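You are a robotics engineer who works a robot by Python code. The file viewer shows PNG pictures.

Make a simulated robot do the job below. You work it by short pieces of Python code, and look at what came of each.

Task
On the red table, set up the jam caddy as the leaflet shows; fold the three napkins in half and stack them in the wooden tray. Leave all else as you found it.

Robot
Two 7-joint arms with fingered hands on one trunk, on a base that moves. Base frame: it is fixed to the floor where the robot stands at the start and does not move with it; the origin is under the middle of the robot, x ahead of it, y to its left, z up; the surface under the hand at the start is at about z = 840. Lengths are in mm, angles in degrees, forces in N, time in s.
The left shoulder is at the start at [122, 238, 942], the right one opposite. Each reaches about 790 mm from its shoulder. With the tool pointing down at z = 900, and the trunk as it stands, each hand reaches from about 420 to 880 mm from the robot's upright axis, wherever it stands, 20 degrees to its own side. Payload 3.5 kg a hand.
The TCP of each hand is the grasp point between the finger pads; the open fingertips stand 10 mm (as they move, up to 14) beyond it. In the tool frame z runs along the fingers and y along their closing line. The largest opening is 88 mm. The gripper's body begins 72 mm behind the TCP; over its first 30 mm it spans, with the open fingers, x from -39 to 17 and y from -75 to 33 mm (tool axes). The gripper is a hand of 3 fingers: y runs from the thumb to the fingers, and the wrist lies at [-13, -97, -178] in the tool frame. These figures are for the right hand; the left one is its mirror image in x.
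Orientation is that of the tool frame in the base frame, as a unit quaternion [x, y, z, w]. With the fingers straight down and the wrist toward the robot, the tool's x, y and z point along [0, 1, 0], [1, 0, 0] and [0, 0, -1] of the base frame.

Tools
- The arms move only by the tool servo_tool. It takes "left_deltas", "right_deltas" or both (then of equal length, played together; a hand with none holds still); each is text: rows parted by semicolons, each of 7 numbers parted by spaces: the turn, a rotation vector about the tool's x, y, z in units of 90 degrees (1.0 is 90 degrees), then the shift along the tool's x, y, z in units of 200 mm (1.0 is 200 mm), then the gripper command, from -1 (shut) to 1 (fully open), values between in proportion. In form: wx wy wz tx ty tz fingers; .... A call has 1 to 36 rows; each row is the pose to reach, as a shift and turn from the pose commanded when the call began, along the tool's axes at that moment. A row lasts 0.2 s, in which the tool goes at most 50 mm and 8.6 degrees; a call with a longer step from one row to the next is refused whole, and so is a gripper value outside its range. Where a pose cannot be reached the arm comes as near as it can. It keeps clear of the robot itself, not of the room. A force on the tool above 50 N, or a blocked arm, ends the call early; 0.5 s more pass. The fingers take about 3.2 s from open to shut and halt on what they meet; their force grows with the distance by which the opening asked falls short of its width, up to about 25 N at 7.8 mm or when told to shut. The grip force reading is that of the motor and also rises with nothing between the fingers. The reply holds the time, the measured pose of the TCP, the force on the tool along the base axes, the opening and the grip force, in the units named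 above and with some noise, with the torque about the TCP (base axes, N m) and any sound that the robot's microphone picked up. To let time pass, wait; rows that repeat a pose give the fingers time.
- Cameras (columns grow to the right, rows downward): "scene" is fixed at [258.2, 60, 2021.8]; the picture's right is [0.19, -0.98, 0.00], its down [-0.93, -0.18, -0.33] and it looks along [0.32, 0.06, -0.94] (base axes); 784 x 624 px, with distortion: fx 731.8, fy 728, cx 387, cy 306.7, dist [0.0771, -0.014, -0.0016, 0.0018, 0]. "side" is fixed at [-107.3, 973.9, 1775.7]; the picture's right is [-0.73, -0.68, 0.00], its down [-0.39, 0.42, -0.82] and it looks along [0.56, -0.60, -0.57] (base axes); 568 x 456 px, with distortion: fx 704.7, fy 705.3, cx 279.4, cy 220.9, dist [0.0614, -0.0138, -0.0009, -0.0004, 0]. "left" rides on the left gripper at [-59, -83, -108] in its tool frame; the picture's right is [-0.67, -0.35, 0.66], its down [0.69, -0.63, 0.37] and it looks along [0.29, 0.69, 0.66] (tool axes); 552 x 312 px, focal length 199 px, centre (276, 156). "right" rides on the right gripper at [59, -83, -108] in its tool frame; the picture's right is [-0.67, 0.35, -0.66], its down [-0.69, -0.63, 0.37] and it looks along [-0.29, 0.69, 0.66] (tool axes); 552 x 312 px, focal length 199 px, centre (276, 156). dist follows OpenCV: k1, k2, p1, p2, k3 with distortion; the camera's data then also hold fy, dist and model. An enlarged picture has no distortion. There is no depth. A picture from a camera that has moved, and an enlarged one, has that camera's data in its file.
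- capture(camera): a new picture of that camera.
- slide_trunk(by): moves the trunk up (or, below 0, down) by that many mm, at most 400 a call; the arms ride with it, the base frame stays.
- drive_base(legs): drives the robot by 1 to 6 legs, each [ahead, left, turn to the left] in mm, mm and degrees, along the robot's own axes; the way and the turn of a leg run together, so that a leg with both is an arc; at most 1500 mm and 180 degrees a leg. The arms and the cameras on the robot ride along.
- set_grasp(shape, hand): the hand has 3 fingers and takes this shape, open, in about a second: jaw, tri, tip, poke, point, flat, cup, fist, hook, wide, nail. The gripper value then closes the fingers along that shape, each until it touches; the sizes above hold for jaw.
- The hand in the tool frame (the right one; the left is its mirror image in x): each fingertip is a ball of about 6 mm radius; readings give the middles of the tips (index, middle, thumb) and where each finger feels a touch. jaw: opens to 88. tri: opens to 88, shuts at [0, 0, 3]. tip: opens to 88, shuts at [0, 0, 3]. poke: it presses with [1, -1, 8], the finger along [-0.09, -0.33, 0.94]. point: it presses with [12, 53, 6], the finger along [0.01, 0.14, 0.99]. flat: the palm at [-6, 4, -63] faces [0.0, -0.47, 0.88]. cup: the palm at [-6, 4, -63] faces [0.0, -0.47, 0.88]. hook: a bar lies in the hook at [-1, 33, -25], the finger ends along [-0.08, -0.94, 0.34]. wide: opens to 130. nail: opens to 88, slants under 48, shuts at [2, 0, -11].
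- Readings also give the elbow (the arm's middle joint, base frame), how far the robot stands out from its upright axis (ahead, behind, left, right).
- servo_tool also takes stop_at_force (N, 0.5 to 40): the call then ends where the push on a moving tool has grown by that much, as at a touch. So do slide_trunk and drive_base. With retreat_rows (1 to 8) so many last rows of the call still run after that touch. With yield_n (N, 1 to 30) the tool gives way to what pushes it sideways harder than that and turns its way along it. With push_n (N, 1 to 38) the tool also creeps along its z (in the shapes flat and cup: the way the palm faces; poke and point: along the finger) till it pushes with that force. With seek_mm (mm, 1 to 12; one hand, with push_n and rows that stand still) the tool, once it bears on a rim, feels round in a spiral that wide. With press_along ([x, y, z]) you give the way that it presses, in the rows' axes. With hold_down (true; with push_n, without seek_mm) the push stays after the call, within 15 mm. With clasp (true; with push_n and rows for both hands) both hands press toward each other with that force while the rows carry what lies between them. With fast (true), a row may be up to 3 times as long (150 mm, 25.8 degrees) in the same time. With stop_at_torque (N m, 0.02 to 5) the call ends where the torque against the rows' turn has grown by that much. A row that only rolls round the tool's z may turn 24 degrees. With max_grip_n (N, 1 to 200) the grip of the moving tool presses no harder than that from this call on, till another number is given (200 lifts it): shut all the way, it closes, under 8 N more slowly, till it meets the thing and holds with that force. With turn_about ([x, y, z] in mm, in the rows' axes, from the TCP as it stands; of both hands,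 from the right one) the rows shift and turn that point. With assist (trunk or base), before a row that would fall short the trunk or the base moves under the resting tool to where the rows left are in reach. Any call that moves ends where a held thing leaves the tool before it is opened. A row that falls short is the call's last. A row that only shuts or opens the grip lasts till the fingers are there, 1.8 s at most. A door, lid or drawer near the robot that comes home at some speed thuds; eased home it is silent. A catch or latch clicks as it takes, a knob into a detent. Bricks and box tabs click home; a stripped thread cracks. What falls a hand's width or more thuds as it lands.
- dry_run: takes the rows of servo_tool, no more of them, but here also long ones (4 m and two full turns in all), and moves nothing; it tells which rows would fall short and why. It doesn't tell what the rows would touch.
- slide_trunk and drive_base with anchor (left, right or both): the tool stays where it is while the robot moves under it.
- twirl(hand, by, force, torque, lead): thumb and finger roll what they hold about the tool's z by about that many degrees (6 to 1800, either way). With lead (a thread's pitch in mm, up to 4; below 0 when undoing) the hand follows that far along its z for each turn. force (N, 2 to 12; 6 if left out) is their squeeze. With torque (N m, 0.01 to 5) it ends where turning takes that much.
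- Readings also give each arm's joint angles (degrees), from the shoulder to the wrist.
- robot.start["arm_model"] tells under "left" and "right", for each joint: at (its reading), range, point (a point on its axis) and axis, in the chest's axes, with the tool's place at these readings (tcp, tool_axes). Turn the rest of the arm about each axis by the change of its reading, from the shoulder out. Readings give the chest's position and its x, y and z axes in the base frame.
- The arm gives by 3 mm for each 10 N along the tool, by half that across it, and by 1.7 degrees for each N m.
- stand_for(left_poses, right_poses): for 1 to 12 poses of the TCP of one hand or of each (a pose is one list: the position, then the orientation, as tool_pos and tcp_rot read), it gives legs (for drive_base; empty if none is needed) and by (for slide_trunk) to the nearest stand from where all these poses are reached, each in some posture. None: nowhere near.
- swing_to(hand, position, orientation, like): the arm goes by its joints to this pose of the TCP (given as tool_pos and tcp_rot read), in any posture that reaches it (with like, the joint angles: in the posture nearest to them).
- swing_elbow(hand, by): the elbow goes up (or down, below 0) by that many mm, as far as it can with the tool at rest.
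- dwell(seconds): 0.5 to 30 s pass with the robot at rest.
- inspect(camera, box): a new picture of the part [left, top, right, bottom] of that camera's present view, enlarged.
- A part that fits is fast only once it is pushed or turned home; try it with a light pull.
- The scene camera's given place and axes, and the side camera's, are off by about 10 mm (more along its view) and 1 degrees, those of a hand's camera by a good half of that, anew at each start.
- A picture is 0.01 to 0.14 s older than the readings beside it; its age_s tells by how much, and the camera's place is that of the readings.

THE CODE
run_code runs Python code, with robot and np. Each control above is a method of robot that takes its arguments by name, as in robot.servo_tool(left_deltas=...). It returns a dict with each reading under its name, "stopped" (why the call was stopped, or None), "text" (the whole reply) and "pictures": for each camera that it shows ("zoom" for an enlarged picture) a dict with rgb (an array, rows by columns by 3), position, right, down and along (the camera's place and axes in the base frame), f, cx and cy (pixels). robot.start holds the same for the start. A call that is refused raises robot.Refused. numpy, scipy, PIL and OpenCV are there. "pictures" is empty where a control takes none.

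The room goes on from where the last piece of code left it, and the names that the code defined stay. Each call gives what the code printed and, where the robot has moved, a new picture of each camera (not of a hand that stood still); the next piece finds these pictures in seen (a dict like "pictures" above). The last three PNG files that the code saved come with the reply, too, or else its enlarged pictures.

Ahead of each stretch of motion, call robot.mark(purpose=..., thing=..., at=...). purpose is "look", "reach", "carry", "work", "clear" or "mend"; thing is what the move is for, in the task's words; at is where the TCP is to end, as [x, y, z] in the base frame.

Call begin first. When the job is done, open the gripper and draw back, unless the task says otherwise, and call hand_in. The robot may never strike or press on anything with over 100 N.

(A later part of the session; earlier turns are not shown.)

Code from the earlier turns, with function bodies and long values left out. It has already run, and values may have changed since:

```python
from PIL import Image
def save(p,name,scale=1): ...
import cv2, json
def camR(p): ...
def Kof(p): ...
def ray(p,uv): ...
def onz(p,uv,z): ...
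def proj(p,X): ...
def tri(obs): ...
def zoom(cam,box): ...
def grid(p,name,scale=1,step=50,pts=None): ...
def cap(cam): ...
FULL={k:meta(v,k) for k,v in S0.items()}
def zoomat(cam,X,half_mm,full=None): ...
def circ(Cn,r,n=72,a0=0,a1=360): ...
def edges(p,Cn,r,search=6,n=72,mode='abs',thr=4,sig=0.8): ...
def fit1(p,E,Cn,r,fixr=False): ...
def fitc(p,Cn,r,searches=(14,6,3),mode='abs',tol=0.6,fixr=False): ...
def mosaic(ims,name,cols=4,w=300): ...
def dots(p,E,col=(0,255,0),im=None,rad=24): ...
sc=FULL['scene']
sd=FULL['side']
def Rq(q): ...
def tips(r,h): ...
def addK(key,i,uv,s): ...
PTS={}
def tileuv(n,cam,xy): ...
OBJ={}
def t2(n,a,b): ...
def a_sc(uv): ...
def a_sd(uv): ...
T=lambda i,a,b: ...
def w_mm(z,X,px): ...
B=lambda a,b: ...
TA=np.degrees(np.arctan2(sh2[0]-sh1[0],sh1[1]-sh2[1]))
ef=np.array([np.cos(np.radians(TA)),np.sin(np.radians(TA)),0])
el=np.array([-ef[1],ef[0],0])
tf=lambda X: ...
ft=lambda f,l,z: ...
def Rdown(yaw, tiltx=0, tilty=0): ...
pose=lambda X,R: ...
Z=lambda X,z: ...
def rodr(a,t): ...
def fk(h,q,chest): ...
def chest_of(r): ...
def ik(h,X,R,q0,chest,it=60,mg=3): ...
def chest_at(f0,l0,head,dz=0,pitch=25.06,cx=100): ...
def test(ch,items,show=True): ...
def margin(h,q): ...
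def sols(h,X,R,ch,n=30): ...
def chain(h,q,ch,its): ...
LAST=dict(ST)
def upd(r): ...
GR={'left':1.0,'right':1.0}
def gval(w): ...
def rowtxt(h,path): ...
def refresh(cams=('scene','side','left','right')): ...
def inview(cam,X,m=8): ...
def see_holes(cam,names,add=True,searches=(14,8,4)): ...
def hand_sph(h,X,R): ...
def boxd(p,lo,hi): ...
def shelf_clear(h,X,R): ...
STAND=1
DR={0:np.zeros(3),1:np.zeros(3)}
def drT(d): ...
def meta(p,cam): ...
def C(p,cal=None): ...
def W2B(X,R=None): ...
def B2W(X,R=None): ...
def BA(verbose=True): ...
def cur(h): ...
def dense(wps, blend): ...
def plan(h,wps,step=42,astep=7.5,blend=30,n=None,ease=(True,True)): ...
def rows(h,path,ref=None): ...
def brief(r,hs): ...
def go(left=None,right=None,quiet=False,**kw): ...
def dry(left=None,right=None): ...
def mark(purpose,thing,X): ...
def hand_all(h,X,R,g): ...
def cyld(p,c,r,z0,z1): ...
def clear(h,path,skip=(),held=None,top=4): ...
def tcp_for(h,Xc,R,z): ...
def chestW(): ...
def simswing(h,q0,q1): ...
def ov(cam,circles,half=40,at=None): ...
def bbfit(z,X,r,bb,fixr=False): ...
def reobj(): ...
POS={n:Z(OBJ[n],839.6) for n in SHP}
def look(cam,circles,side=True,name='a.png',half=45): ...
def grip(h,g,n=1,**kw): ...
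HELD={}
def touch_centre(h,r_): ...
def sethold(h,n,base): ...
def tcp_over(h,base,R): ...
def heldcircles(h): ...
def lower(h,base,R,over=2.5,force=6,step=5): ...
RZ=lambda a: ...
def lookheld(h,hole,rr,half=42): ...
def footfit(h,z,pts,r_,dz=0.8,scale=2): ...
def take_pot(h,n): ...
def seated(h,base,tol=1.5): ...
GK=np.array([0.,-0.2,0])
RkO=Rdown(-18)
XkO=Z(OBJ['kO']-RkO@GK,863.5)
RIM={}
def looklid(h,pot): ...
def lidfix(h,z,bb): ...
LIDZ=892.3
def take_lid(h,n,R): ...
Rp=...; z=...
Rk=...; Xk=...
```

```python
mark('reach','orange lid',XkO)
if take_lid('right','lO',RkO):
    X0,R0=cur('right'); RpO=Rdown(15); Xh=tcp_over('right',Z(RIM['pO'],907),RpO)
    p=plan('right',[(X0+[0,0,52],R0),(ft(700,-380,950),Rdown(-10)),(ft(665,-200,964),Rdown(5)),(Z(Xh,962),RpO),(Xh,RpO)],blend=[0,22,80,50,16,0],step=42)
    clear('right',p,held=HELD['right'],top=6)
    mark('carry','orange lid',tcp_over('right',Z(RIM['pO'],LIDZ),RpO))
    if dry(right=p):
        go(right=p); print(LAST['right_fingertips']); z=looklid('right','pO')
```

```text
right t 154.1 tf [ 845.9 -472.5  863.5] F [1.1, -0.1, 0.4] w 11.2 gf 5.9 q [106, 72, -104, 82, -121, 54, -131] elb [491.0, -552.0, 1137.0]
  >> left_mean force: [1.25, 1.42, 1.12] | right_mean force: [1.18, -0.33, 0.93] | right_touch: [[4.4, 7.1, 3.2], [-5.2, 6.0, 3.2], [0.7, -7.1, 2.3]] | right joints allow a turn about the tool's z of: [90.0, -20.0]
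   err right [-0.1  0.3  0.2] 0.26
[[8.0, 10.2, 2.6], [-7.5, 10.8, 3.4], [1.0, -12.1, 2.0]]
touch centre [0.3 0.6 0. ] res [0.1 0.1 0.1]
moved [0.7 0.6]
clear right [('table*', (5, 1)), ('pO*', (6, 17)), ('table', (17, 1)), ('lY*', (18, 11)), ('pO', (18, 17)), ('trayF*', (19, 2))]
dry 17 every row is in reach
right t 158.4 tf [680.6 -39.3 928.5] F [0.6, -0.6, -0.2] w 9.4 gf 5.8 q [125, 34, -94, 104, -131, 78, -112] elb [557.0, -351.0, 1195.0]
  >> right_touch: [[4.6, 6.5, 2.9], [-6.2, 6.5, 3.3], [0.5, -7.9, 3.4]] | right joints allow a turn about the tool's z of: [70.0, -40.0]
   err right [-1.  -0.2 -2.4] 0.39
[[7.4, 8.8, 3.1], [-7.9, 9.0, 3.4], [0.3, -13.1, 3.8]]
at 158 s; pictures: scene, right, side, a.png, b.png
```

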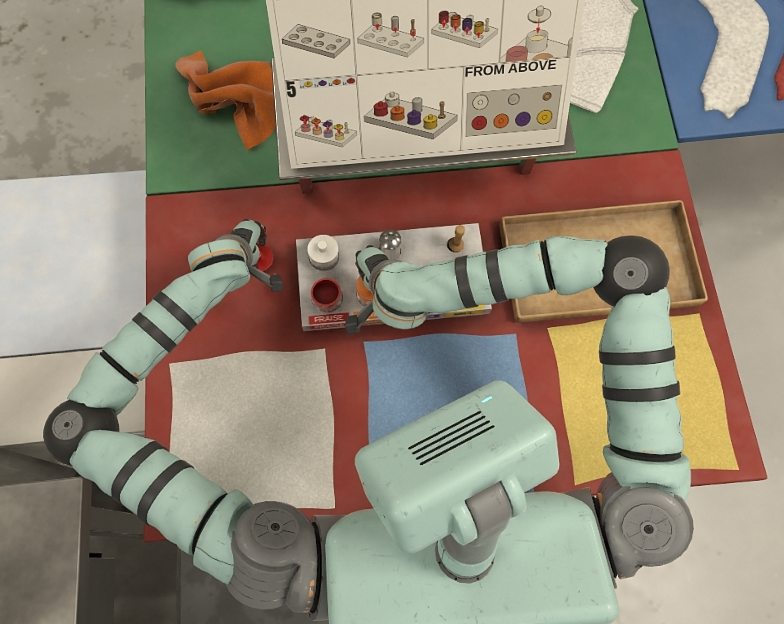

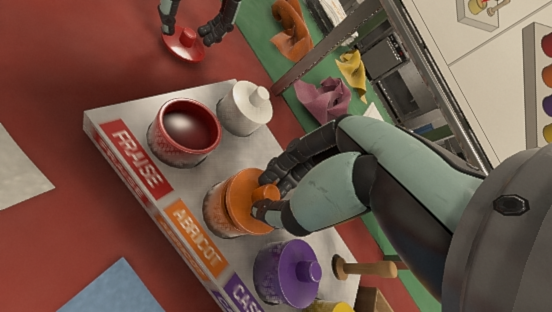

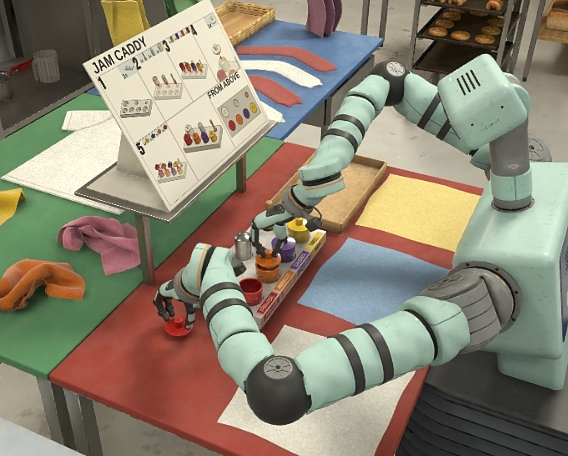

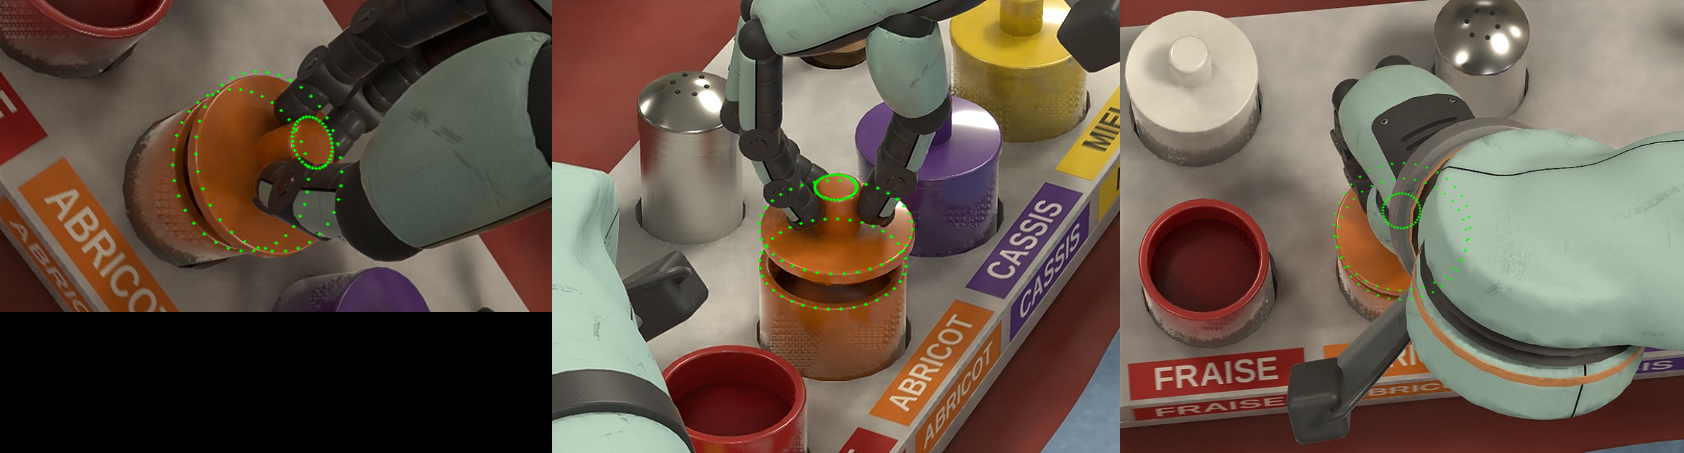

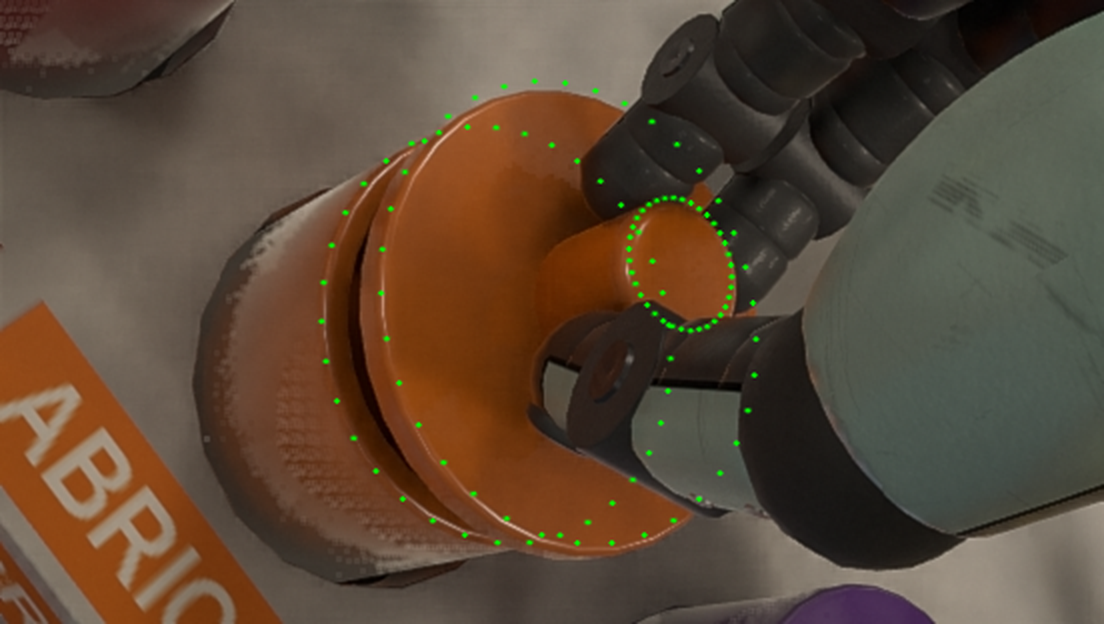

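```python
lidfix('right',z,(381,757,90,551))
r=lower('right',Z(RIM['pO'],LIDZ),RpO,over=1.8,force=5,step=3.0)
if seated('right',892,1.6):
    POS['lO']=Z(RIM['pO'],LIDZ); HELD.pop('right',None)
    X0,R0=cur('right')
    def pth(): return plan('right',[(X0+[0,0,36],R0),(ft(640,-120,958),Rdown(7)),(ft(630,-216,955),Rdown(0))],blend=[0,14,40,0],step=40,astep=8)
    GR['right']=gval(34); p=pth(); clear('right',p,top=6)
    if dry(right=p):
        mark('clear','orange lid',p[-1][0]); grip('right',gval(34)); go(right=pth())
        refresh()
        a=ov('side',[(Z(RIM['pO'],903),25.8)],half=25)[0]; b=ov('scene',[(Z(RIM['pO'],903),25.8)],half=25)[0]; c=ov('left',[(OBJ['kR'],7),(OBJ['lR'],25.8)],half=40)[0]
        Image.fromarray(np.hstack([a,b[90:543],np.pad(c,((0,141),(0,0),(0,0)))])).save('b.png')
```

```text
fit [-0.3 -0.8  0. ] r 25.7 res [ 0.3 -0.4 -0.5  0.4]
right t 159.7 tf [682.4 -38.9 916. ] F [1.5, 0.1, 4.5] w 10.1 gf 6.4 q [123, 34, -95, 103, -132, 76, -111] elb [561.0, -350.0, 1186.0]
  >> right_touch: [[4.9, 5.6, 2.6], [-5.8, 6.4, 3.1], [0.0, -6.4, 2.3]] | right joints allow a turn about the tool's z of: [70.0, -50.0]
   err right [ 0.2 -0.1  1.6] 0.36
base now [ 0.1 -0.1 -0.2]
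clear right [('lO', (5, 1)), ('pO', (8, 1)), ('lP', (24, 4)), ('lY', (28, 7)), ('S', (34, 1)), ('caddy', (38, 1))]
dry 9 every row is in reach
right t 161.1 tf [682.3 -38.7 914.3] F [0.9, 0.4, 1.7] w 32.4 gf 0.1 q [123, 34, -95, 103, -133, 76, -111] elb [561.0, -350.0, 1186.0]
  >> left_mean force: [0.99, 0.82, 0.2] | right_mean force: [1.15, 0.2, 2.77] | right joints allow a turn about the tool's z of: [70.0, -50.0]
   tips [[8.0, 23.1, 2.5], [-6.9, 22.9, 2.8], [-0.2, -23.0, 2.7]]
right t 163.4 tf [ 631.  -216.8  954.9] F [-0.3, 2.3, 0.0] w 32.8 gf 0.0 q [130, 66, -99, 134, -134, 86, -104] elb [491.0, -500.0, 1227.0]
  >> right joints allow a turn about the tool's z of: [320.0, -50.0]
   err right [ 1.2 -0.4 -0.1] 0.63
at 163 s; pictures: scene, right, side, b.png
```

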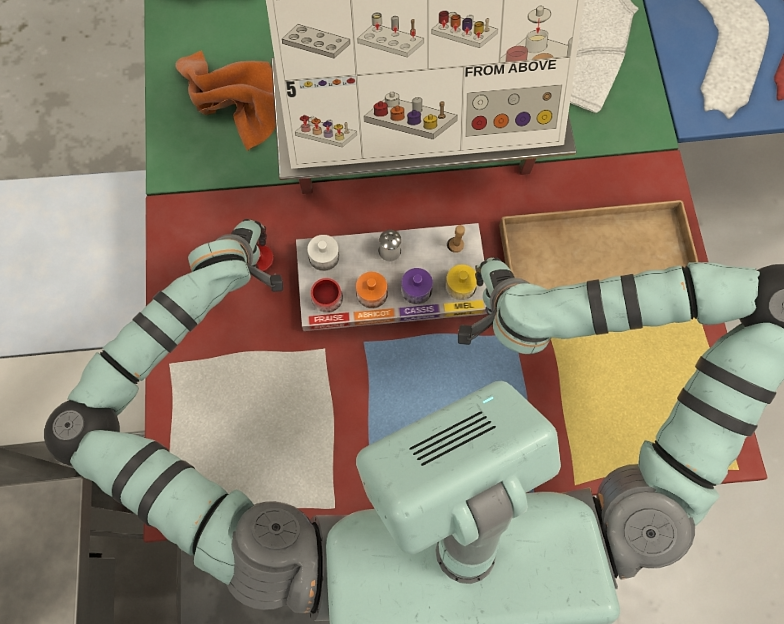

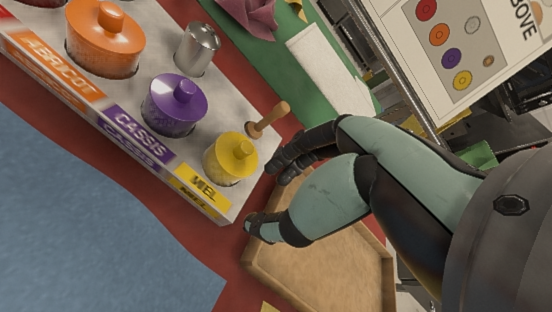

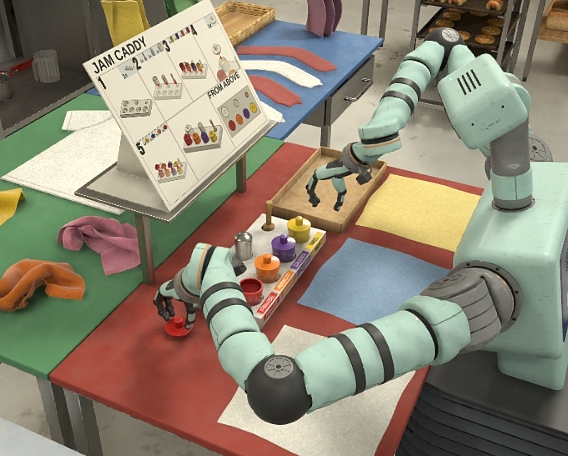

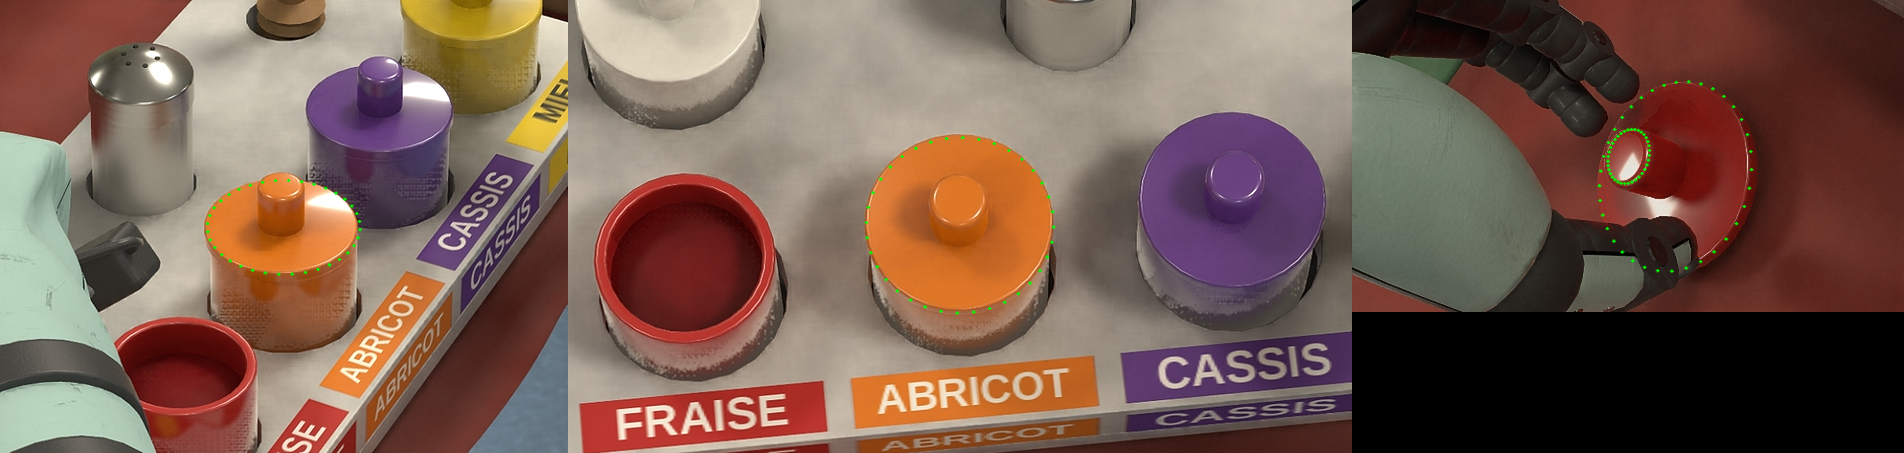

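```python
mark('reach','red lid',Xk)
if take_lid('left','lR',Rk):
    X0,R0=cur('left'); Rp=Rdown(-12); Xh=tcp_over('left',Z(RIM['pR'],907),Rp)
    p=plan('left',[(X0+[0,0,40],R0),(ft(700,112,942),Rp),(Z(Xh,944),Rp),(Xh,Rp)],blend=[0,20,35,12,0],step=36)
    clear('left',p,held=HELD['left'],top=6)
    mark('carry','red lid',tcp_over('left',Z(RIM['pR'],LIDZ),Rp))
    if dry(p):
        go(p); print(LAST['left_fingertips']); z=looklid('left','pR')
```

```text
left t 165.9 tf [775.  151.  863.2] F [0.5, 0.9, 1.1] w 8.3 gf 6.0 q [71, 73, -53, 104, 83, -72, 62] elb [460.0, 364.0, 1045.0]
  >> left_mean force: [0.45, 0.48, 1.18] | left_touch: [[-5.2, 6.2, 3.9], [5.2, 7.6, 4.4], [1.1, -7.0, 2.1]] | right_mean force: [-0.65, 1.82, -0.73] | left joints allow a turn about the tool's z of: [120.0, -80.0]
   err left [-0.4 -0.3 -0.1] 0.25
[[-8.6, 8.4, 3.7], [6.0, 10.7, 3.9], [0.2, -12.0, 2.0]]
touch centre [ 0.7  1.  -0. ] res [0.3 0.3 0.4]
moved [0.8 0.6]
clear left [('table*', (4, 1)), ('pR*', (6, 9)), ('table', (16, 1)), ('pR', (18, 9)), ('lO*', (26, 9)), ('lW*', (27, 9))]
dry 9 every row is in reach
left t 168.1 tf [680.7  35.4 929.8] F [0.0, 0.3, 0.2] w 10.1 gf 5.8 q [86, 70, -57, 126, 91, -95, 94] elb [492.0, 337.0, 1083.0]
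  >> left_touch: [[-4.5, 6.6, 3.6], [4.9, 7.4, 2.8], [0.7, -7.5, 2.0]] | left joints allow a turn about the tool's z of: [120.0, -100.0]
   err left [ 0.4 -0.9 -0.8] 0.26
[[-7.6, 9.5, 3.6], [8.3, 10.1, 2.8], [-1.1, -11.9, 1.6]]
at 168 s; pictures: scene, left, side, a.png, b.png
```

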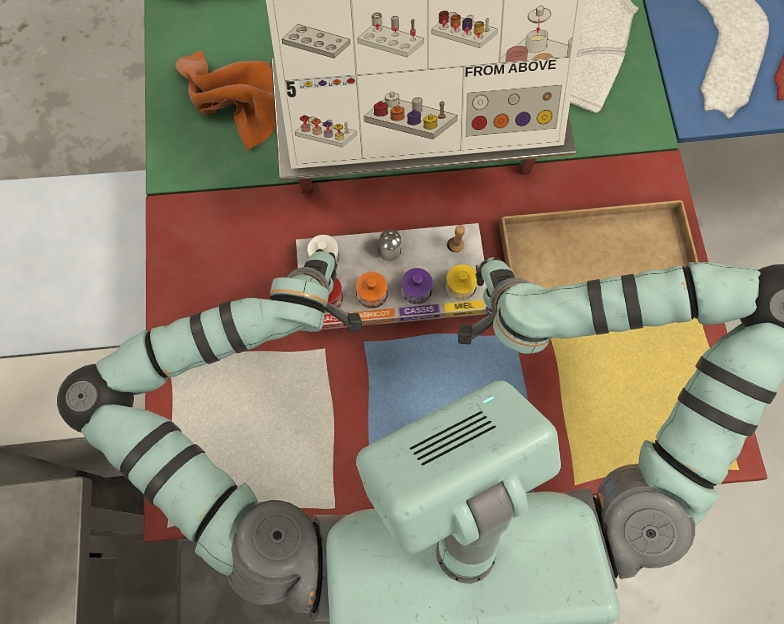

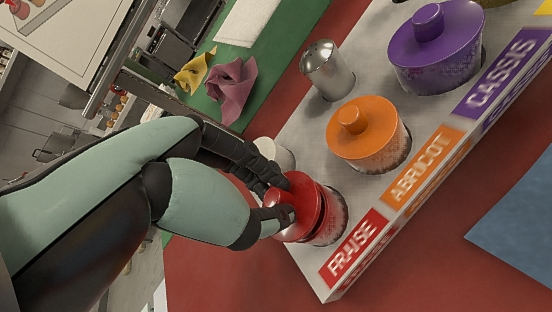

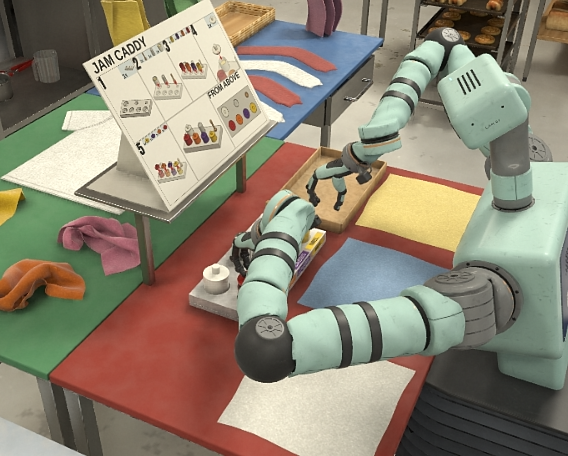

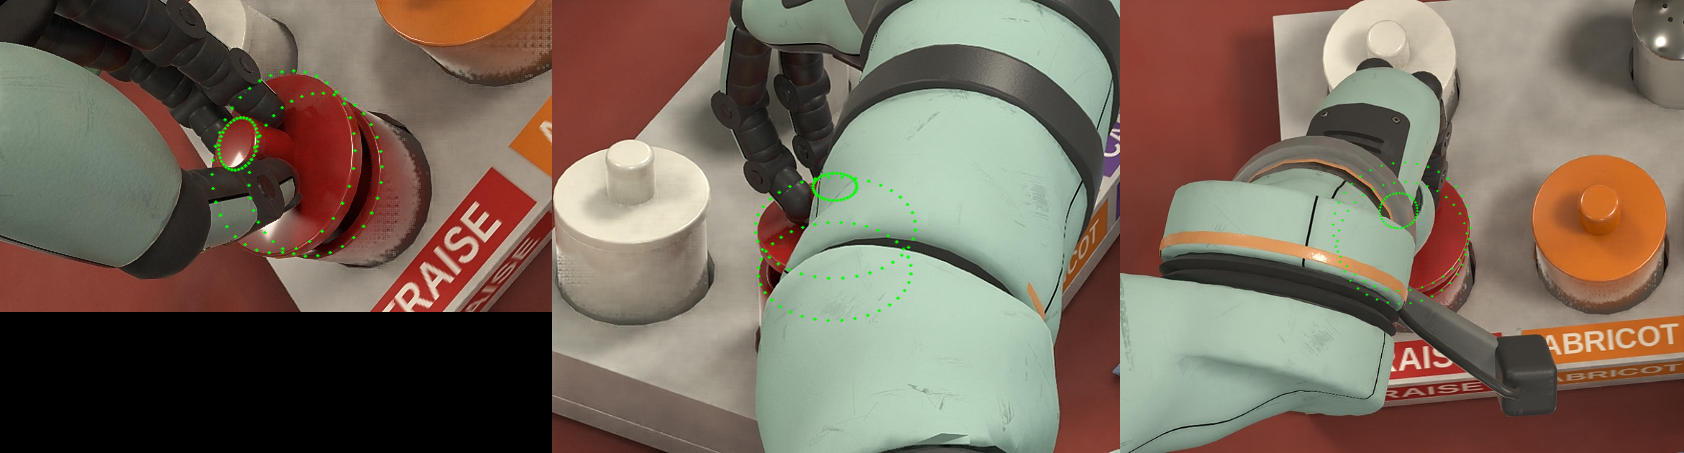

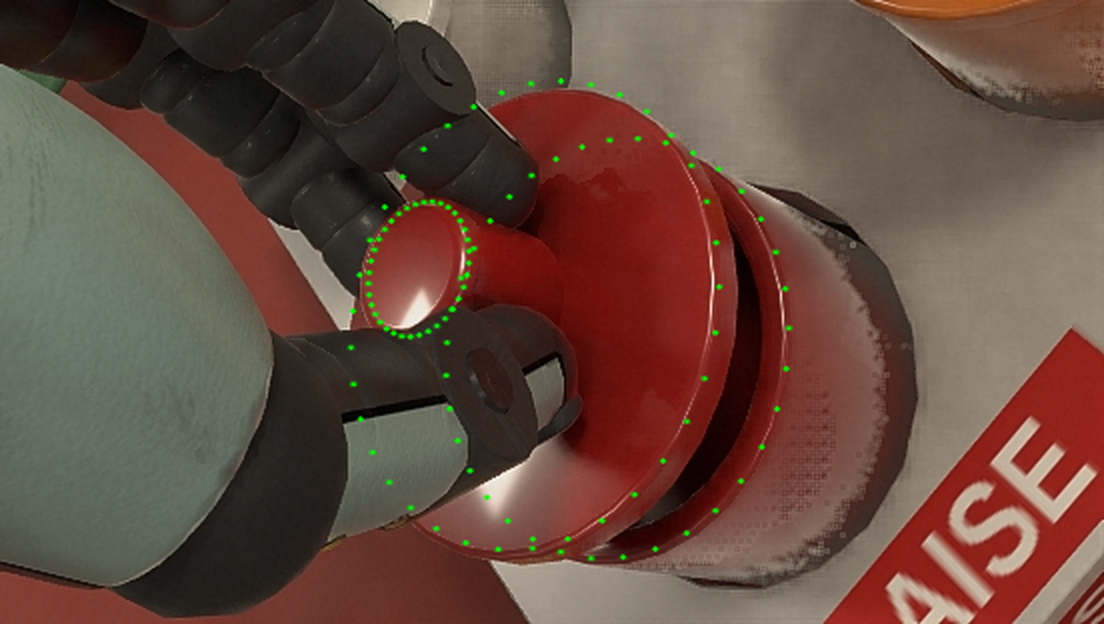

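```python
lidfix('left',z,(347,718,88,555))
r=lower('left',Z(RIM['pR'],LIDZ),Rp,over=1.8,force=5,step=3.2)
if seated('left',892,1.6):
    POS['lR']=Z(RIM['pR'],LIDZ); HELD.pop('left',None)
    X0,R0=cur('left')
    def pth(): return plan('left',[(X0+[0,0,34],R0),(ft(631,2,955),Rdown(0))],blend=[0,14,0],step=36,astep=8)
    GR['left']=gval(34); p=pth(); clear('left',p,top=6)
    if dry(p):
        mark('clear','red lid',p[-1][0]); grip('left',gval(34)); go(pth())
        refresh()
        z=meta(zoom('scene',[285,205,505,340]),'scene'); Image.fromarray(z['rgb']).save('a.png')
        z=meta(zoom('scene',[0,380,300,624]),'scene'); grid(z,'b.png',1.2); ZFL=z
```

```text
fit [-0.4  0.5  0. ] r 25.7 res [ 1.3 -0.9 -0.3  0.4]
left t 169.4 tf [681.3  36.5 915.4] F [1.3, 1.1, 3.5] w 10.4 gf 6.3 q [83, 69, -58, 127, 88, -94, 95] elb [491.0, 338.0, 1074.0]
  >> left_touch: [[-4.9, 5.3, 3.0], [5.5, 7.4, 3.3], [0.8, -7.4, 1.9]] | left joints allow a turn about the tool's z of: [120.0, -100.0]
   err left [0.1 0.8 1.3] 0.43
base now [ 0.2  0.8 -0.5]
clear left [('lR', (3, 1)), ('pR', (6, 1)), ('lW', (22, 1)), ('pW', (24, 1)), ('caddy', (36, 1)), ('lO', (37, 1))]
dry 6 every row is in reach
left t 170.8 tf [681.4  36.6 914.7] F [0.7, 0.9, 2.0] w 33.1 gf 0.1 q [83, 69, -58, 127, 87, -94, 95] elb [491.0, 338.0, 1074.0]
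  >> left_mean force: [0.87, 1.1, 2.82] | right_mean force: [-0.76, 1.75, -0.32] | left joints allow a turn about the tool's z of: [120.0, -100.0]
   tips [[-7.8, 23.8, 3.3], [7.7, 23.0, 3.6], [0.2, -23.9, 2.0]]
left t 172.7 tf [630.3   1.5 954.5] F [2.2, 2.9, -1.0] w 33.5 gf 0.0 q [101, 64, -66, 134, 103, -112, 129] elb [517.0, 300.0, 1129.0]
  >> left joints allow a turn about the tool's z of: [130.0, -90.0]
   err left [-0.5 -0.7 -0.5] 0.15
at 173 s; pictures: scene, left, side, a.png, b.png
```

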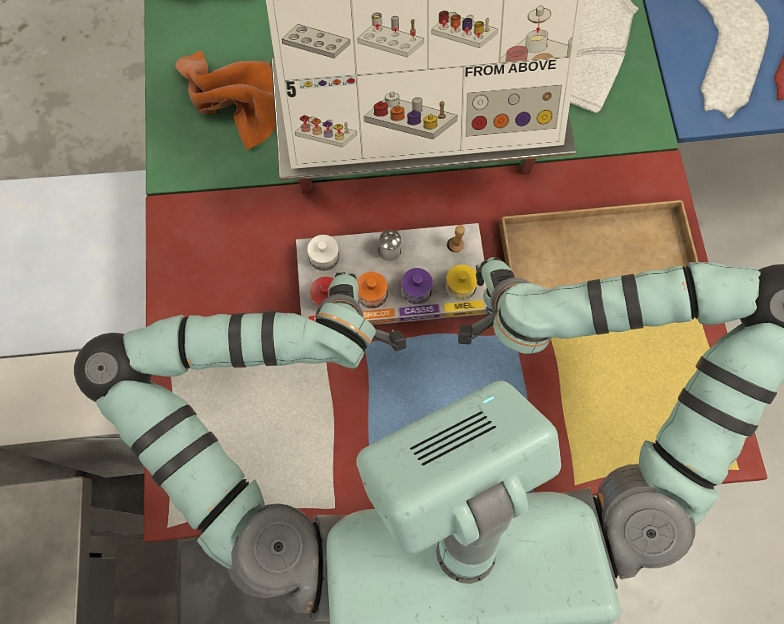

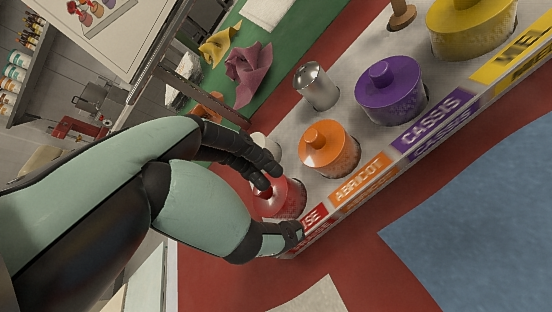

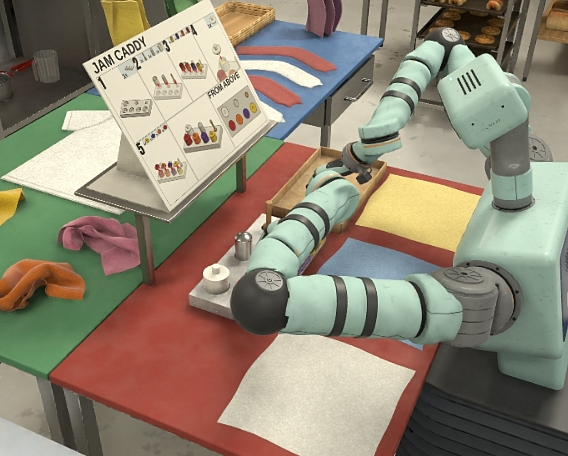

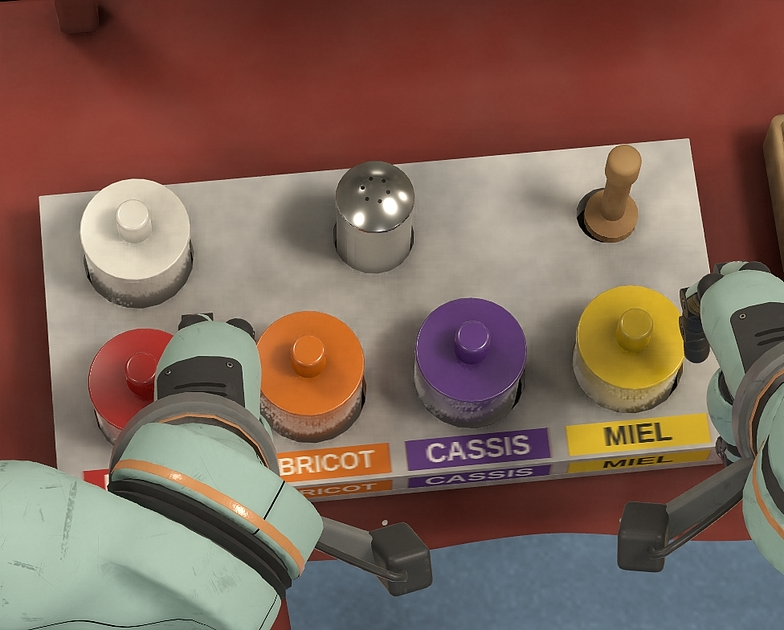

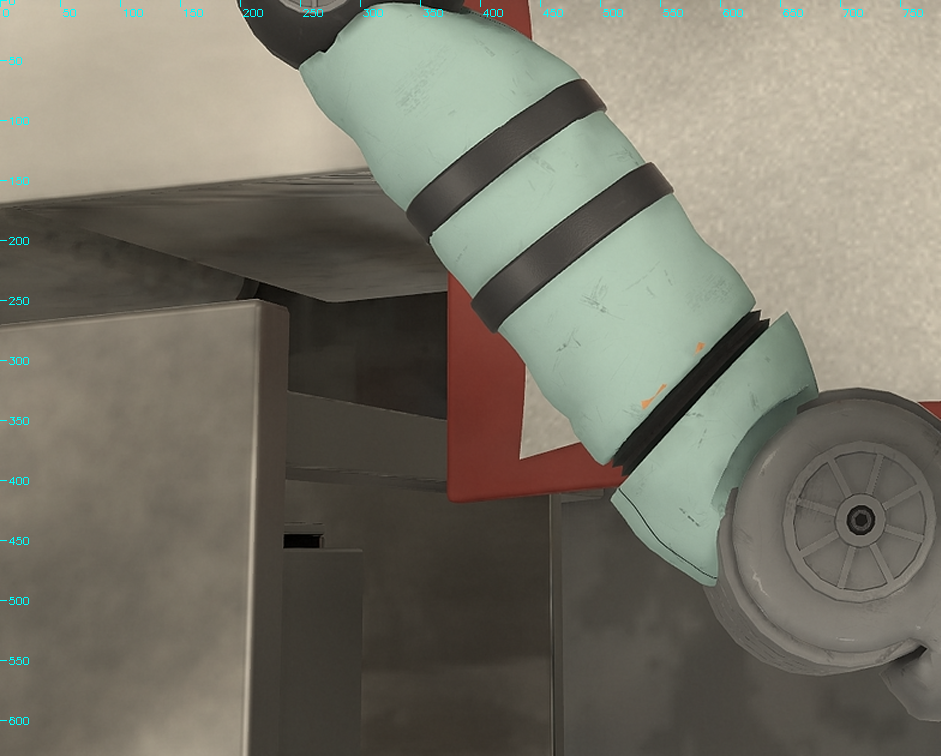

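```python
for n in ('b1','b2','b3','b4','w0','w1','w2','w3','y1','y2','y3','y4'): print(n,tf(PTS[n]))
print('floor seen',[tf(onz(C(sc),uv,0)).tolist() for uv in ((784,624),(500,624),(784,480))],[tf(onz(C(sd),uv,0)).tolist() for uv in ((568,200),(568,330),(568,100))])
print('counter',tf(onz(C(ZFL),(255/1.2,300/1.2),850)),tf(onz(C(ZFL),(245/1.2,750/1.2),850)))
def base_tf():
    b=LAST['robot x, y, heading']; X=B2W([b[0],b[1],0])[0]; return tf(X)[:2], b[2]+DR[STAND][2]-TA
print(base_tf())
def drive_to(f,l,head=0.):
    global STAND
    (f0,l0),h0=base_tf(); d=np.array([f-f0,l-l0,0]); dh=head-h0
    if abs(dh)<1: dh=0.
    ab=rodr(np.array([0,0,1.]),np.radians(-h0-dh/2))@d/np.sinc(np.radians(dh/2)/np.pi)
    print('leg',ab,dh)
    r=upd(robot.drive_base(legs=[[float(ab[0]),float(ab[1]),float(dh)]]))
    DR[STAND+1]=DR[STAND].copy(); STAND+=1
    for c,p in r['pictures'].items(): FULL[c]=meta(p,c)
    brief(r,['left','right']); print(base_tf()); return r
mark('reach','blue napkin',ft(473,-32,850))
r=drive_to(12,-138)
```

```text
b1 [605.9 -17.3 843.7]
b2 [ 595.7 -277.3  840.3]
b3 [ 332.8 -262.9  840.3]
b4 [343.4  -2.9 840.5]
w0 [600.7 309.1 840.9]
w1 [601.6  48.5 840.3]
w2 [339.2  52.1 840.2]
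w3 [337.7 311.7 840. ]
y1 [ 600.5 -331.5  840.5]
y2 [ 601.3 -592.   840. ]
y3 [ 337.9 -589.1  840. ]
y4 [ 337.2 -328.6  840.5]
floor seen [[15.691290715800037, -1000.6631642542153, 2.2737367544323206e-13], [75.44758497425097, -297.6653942965664, -2.2737367544323206e-13], [358.4899424268877, -1104.3525099129547, 0.0]] [[164.81323343490493, -2127.6255610782036, 0.0], [48.85697913822476, -1212.397548320545, 0.0], [313.6912063797378, -3271.2183182689723, 0.0]]
counter [428.3 441.8 850. ] [216.5 439.8 850. ]
(array([ 172.8, -109.4]), np.float64(-0.2827063861623067))
leg [-160.6  -29.4    0. ] 0.0
left t 174.7 tf [468.8 -26.4 954.5] F [-0.4, 0.7, 1.0] w 33.5 gf 0.1 q [101, 64, -66, 134, 103, -112, 129] elb [355.0, 272.0, 1129.0]
right t 174.7 tf [ 468.9 -245.7  955. ] F [-1.1, 0.1, -0.8] w 32.8 gf 0.1 q [130, 66, -99, 134, -134, 86, -104] elb [328.0, -528.0, 1227.0]
(array([  12.3, -134.5]), np.float64(0.11729361383769543))
at 175 s; pictures: scene, right, left, side
```

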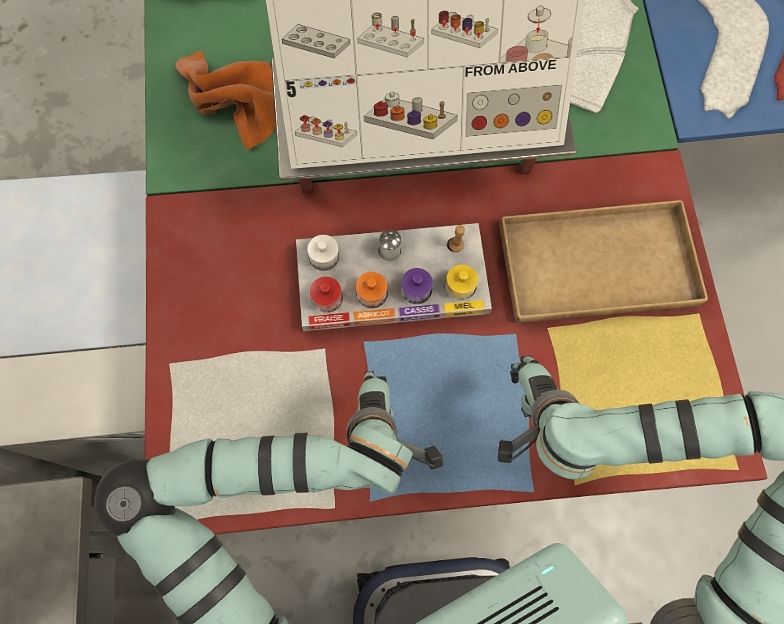

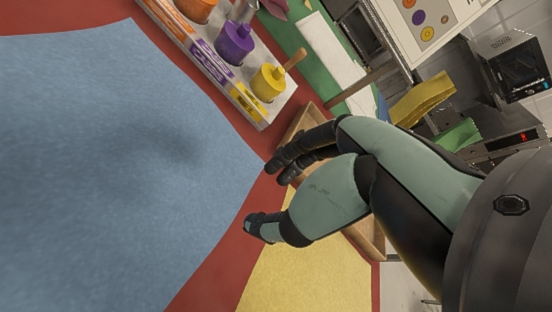

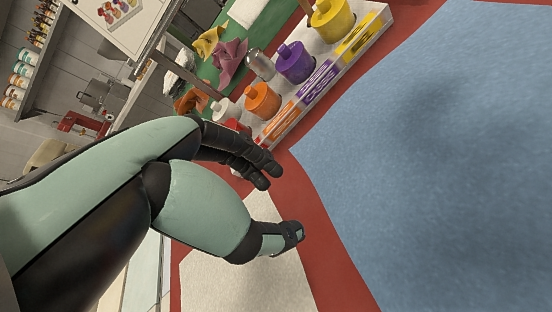

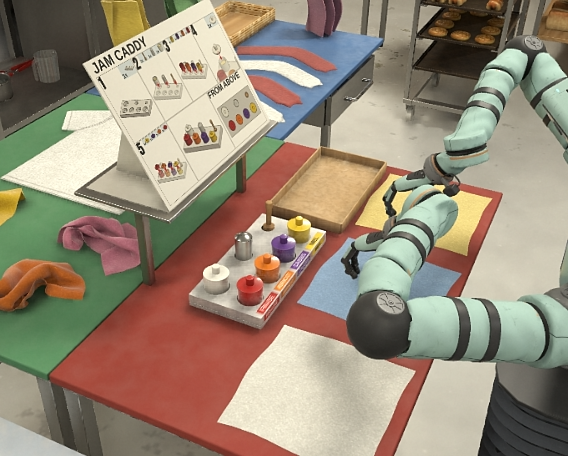

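```python
def top(p,f0,f1,l0,l1,z=840.5,s=2.0,gridmm=50):
    fs=np.arange(f1,f0,-1/s)-0.5/s; ls=np.arange(l1,l0,-1/s)-0.5/s; L,F=np.meshgrid(ls,fs)
    X=F[...,None]*ef+L[...,None]*el+[0,0,z]; q=C(p); c=(X.reshape(-1,3)-q['position'])@camR(q).T
    n=c[:,:2]/np.maximum(c[:,2:],1e-3)
    if 'dist' in q:
        k1,k2,p1,p2,k3=q['dist']; x,y=n.T; r2=x*x+y*y; g=1+k1*r2+k2*r2**2
        n=np.c_[x*g+2*p1*x*y+p2*(r2+2*x*x),y*g+p1*(r2+2*y*y)+2*p2*x*y]
    u=(n[:,0]*q['f']+q['cx']-0.5).reshape(F.shape); v=(n[:,1]*q.get('fy',q['f'])+q['cy']-0.5).reshape(F.shape)
    im=cv2.remap(p['rgb'],u.astype(np.float32),v.astype(np.float32),cv2.INTER_CUBIC)
    if gridmm:
        for f in np.arange(np.ceil(f0/gridmm)*gridmm,f1,gridmm):
            y=int((f1-f)*s); cv2.putText(im,str(int(f)),(2,y+4),0,0.4,(0,255,255),1)
            for l in np.arange(np.ceil(l0/gridmm)*gridmm,l1,gridmm):
                x=int((l1-l)*s); cv2.drawMarker(im,(x,y),(0,255,255),cv2.MARKER_CROSS,7,1)
        for l in np.arange(np.ceil(l0/gridmm)*gridmm,l1,gridmm): cv2.putText(im,str(int(l)),(int((l1-l)*s)-14,12),0,0.4,(0,255,255),1)
    return im
def zoomtop(cam,f0,f1,l0,l1,z=840.5,**k):
    p=C(FULL[cam]); uv=proj(p,[ft(f,l,z) for f in (f0,f1) for l in (l0,l1)]); H_,W_=p['rgb'].shape[:2]
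    zz=meta(zoom(cam,[max(0,uv[:,0].min()-6),max(0,uv[:,1].min()-6),min(W_,uv[:,0].max()+6),min(H_,uv[:,1].max()+6)]),cam)
    return top(zz,f0,f1,l0,l1,z,**k)
refresh()
a=zoomtop('scene',310,660,-320,70,s=1.6); b=top(FULL['left'],310,660,-320,70,s=1.6); c=top(FULL['right'],310,660,-320,70,s=1.6)
Image.fromarray(np.hstack([a,b,c])).save('a.png')
Image.fromarray(top(sc,310,830,-640,360,s=1.5)).save('b.png')
```

```text
at 175 s; pictures: a.png, b.png
```

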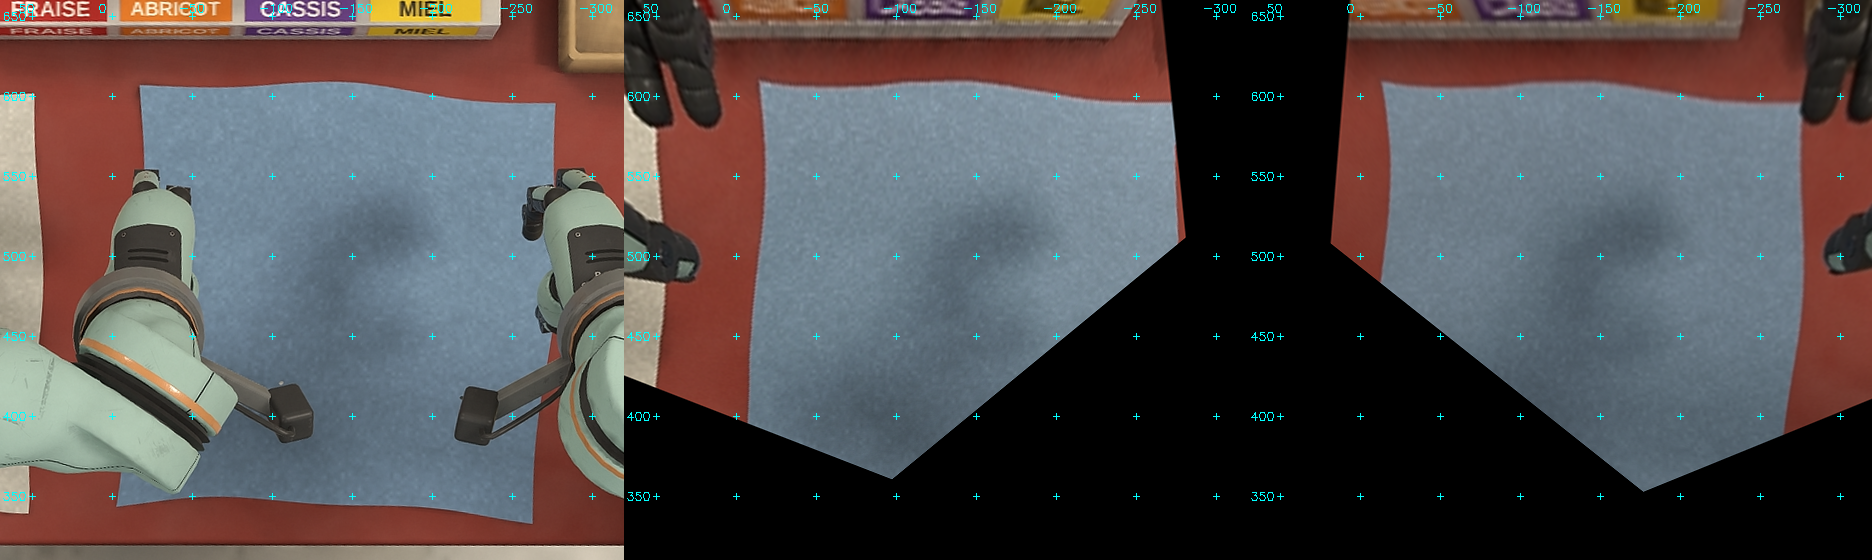

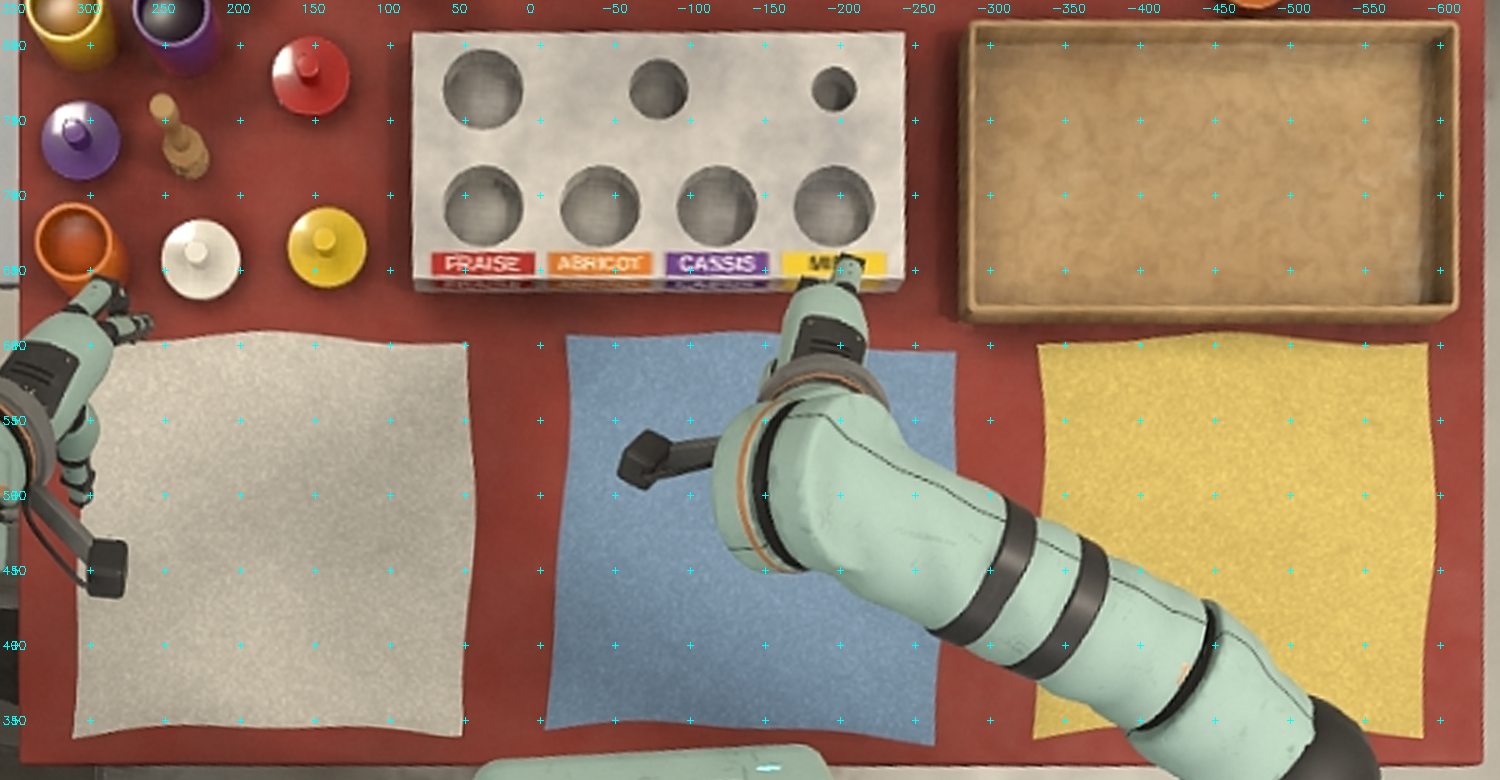

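```python
def pair(wl,wr,**k):
    n=max(len(plan('left',wl,**k)),len(plan('right',wr,**k))); return plan('left',wl,n=n,**k),plan('right',wr,n=n,**k)
PL,PR=ft(477.5,-37,853),ft(467.5,-252,853); Rn=Rdown(-2.7)
mark('reach','blue napkin',PL)
for h in ('left','right'):
    r=upd(robot.set_grasp(shape='jaw',hand=h)); GR[h]=1.0
OP=46
pl,pr=pair([(Z(PL,890),Rn,gval(OP)),(PL,Rn)],[(Z(PR,890),Rn,gval(OP)),(PR,Rn)],blend=20,step=18)
if dry(pl,pr):
    go(pl,pr); print(LAST['left_fingertips'],LAST['right_fingertips'])
```

```text
dry 9 every row is in reach
left t 179.6 tf [477.9 -37.1 853.1] F [0.8, 0.3, 1.4] w 45.4 gf 0.0 q [86, 58, -72, 133, 80, -106, 126] elb [365.0, 265.0, 1052.0]
right t 179.6 tf [ 467.2 -250.5  852.5] F [2.1, 1.1, 2.4] w 45.7 gf 0.0 q [117, 58, -107, 135, -154, 86, -89] elb [368.0, -511.0, 1172.0]
  >> left joints allow a turn about the tool's z of: [160.0, -30.0] | right joints allow a turn about the tool's z of: [310.0, -60.0]
   err left [0.4 0.  0.1] 0.28
   err right [-0.7  1.4 -0.5] 0.19
[[-5.3, 28.4, 3.8], [9.1, 28.6, 3.0], [-0.3, -29.1, 2.1]] [[5.5, 29.2, 3.1], [-9.6, 29.4, 3.4], [0.2, -29.3, 2.6]]
at 180 s; pictures: scene, right, left, side
```

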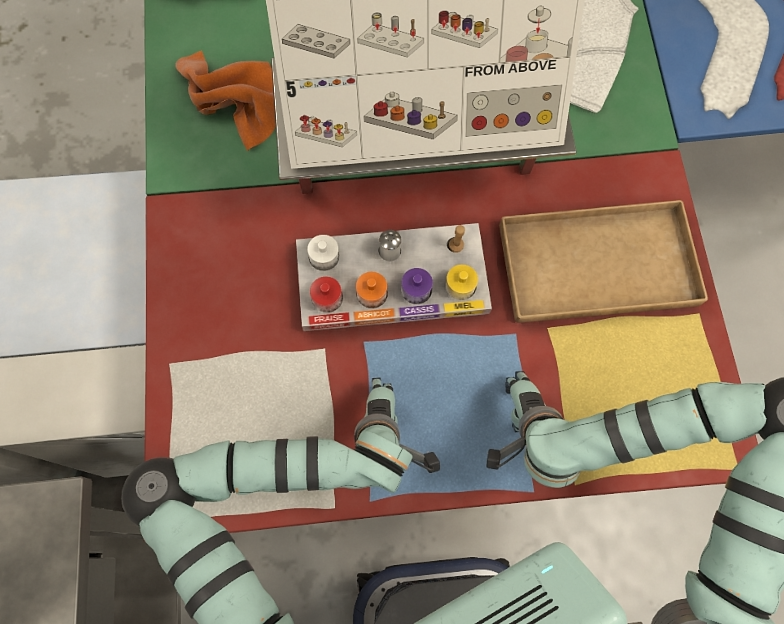

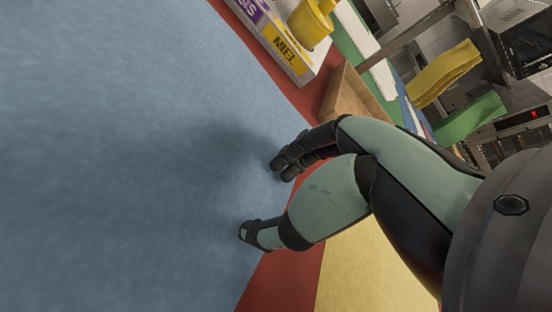

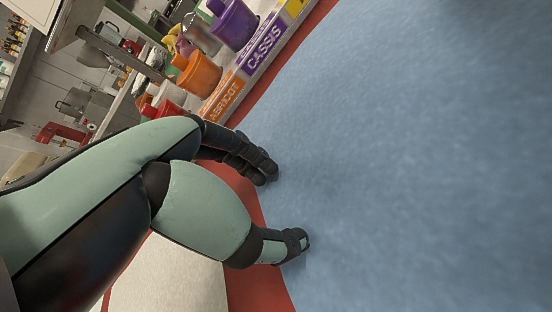

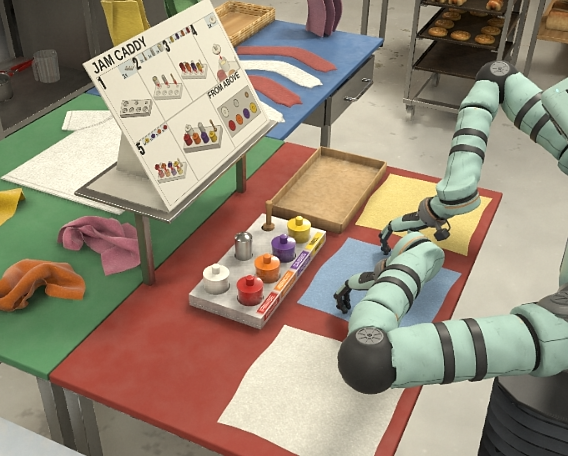

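```python
def both(gs,**kw):
    t='; '.join('0 0 0 0 0 0 %.3f'%g for g in gs)
    r=upd(robot.servo_tool(left_deltas=t,right_deltas=t,**kw)); GR['left']=GR['right']=gs[-1]
    for c,p in r['pictures'].items(): FULL[c]=meta(p,c)
    brief(r,['left','right']); print('  tips',r['left_fingertips'],r['right_fingertips']); return r
mark('work','blue napkin',Z(PL,848))
r=both([gval(OP)]*5,push_n=8,max_grip_n=200)
```

```text
left t 181.1 tf [477.6 -36.8 850.3] F [2.0, 2.0, 8.6] w 46.1 gf 0.1 q [85, 58, -72, 132, 79, -106, 125] elb [364.0, 267.0, 1049.0]
right t 181.1 tf [ 467.1 -250.8  849.6] F [1.9, -0.4, 8.1] w 45.7 gf 0.0 q [116, 58, -107, 135, -155, 86, -89] elb [369.0, -510.0, 1169.0]
  >> left_mean force: [1.77, 1.54, 4.71] | right_mean force: [1.31, 0.1, 4.52] | left joints allow a turn about the tool's z of: [160.0, -30.0] | right joints allow a turn about the tool's z of: [310.0, -60.0]
  tips [[-5.5, 29.4, 4.0], [9.9, 29.6, 2.8], [0.5, -29.2, 3.2]] [[5.5, 29.2, 3.1], [-9.6, 29.4, 3.4], [0.5, -28.7, 2.2]]
at 181 s; pictures: scene, side
```

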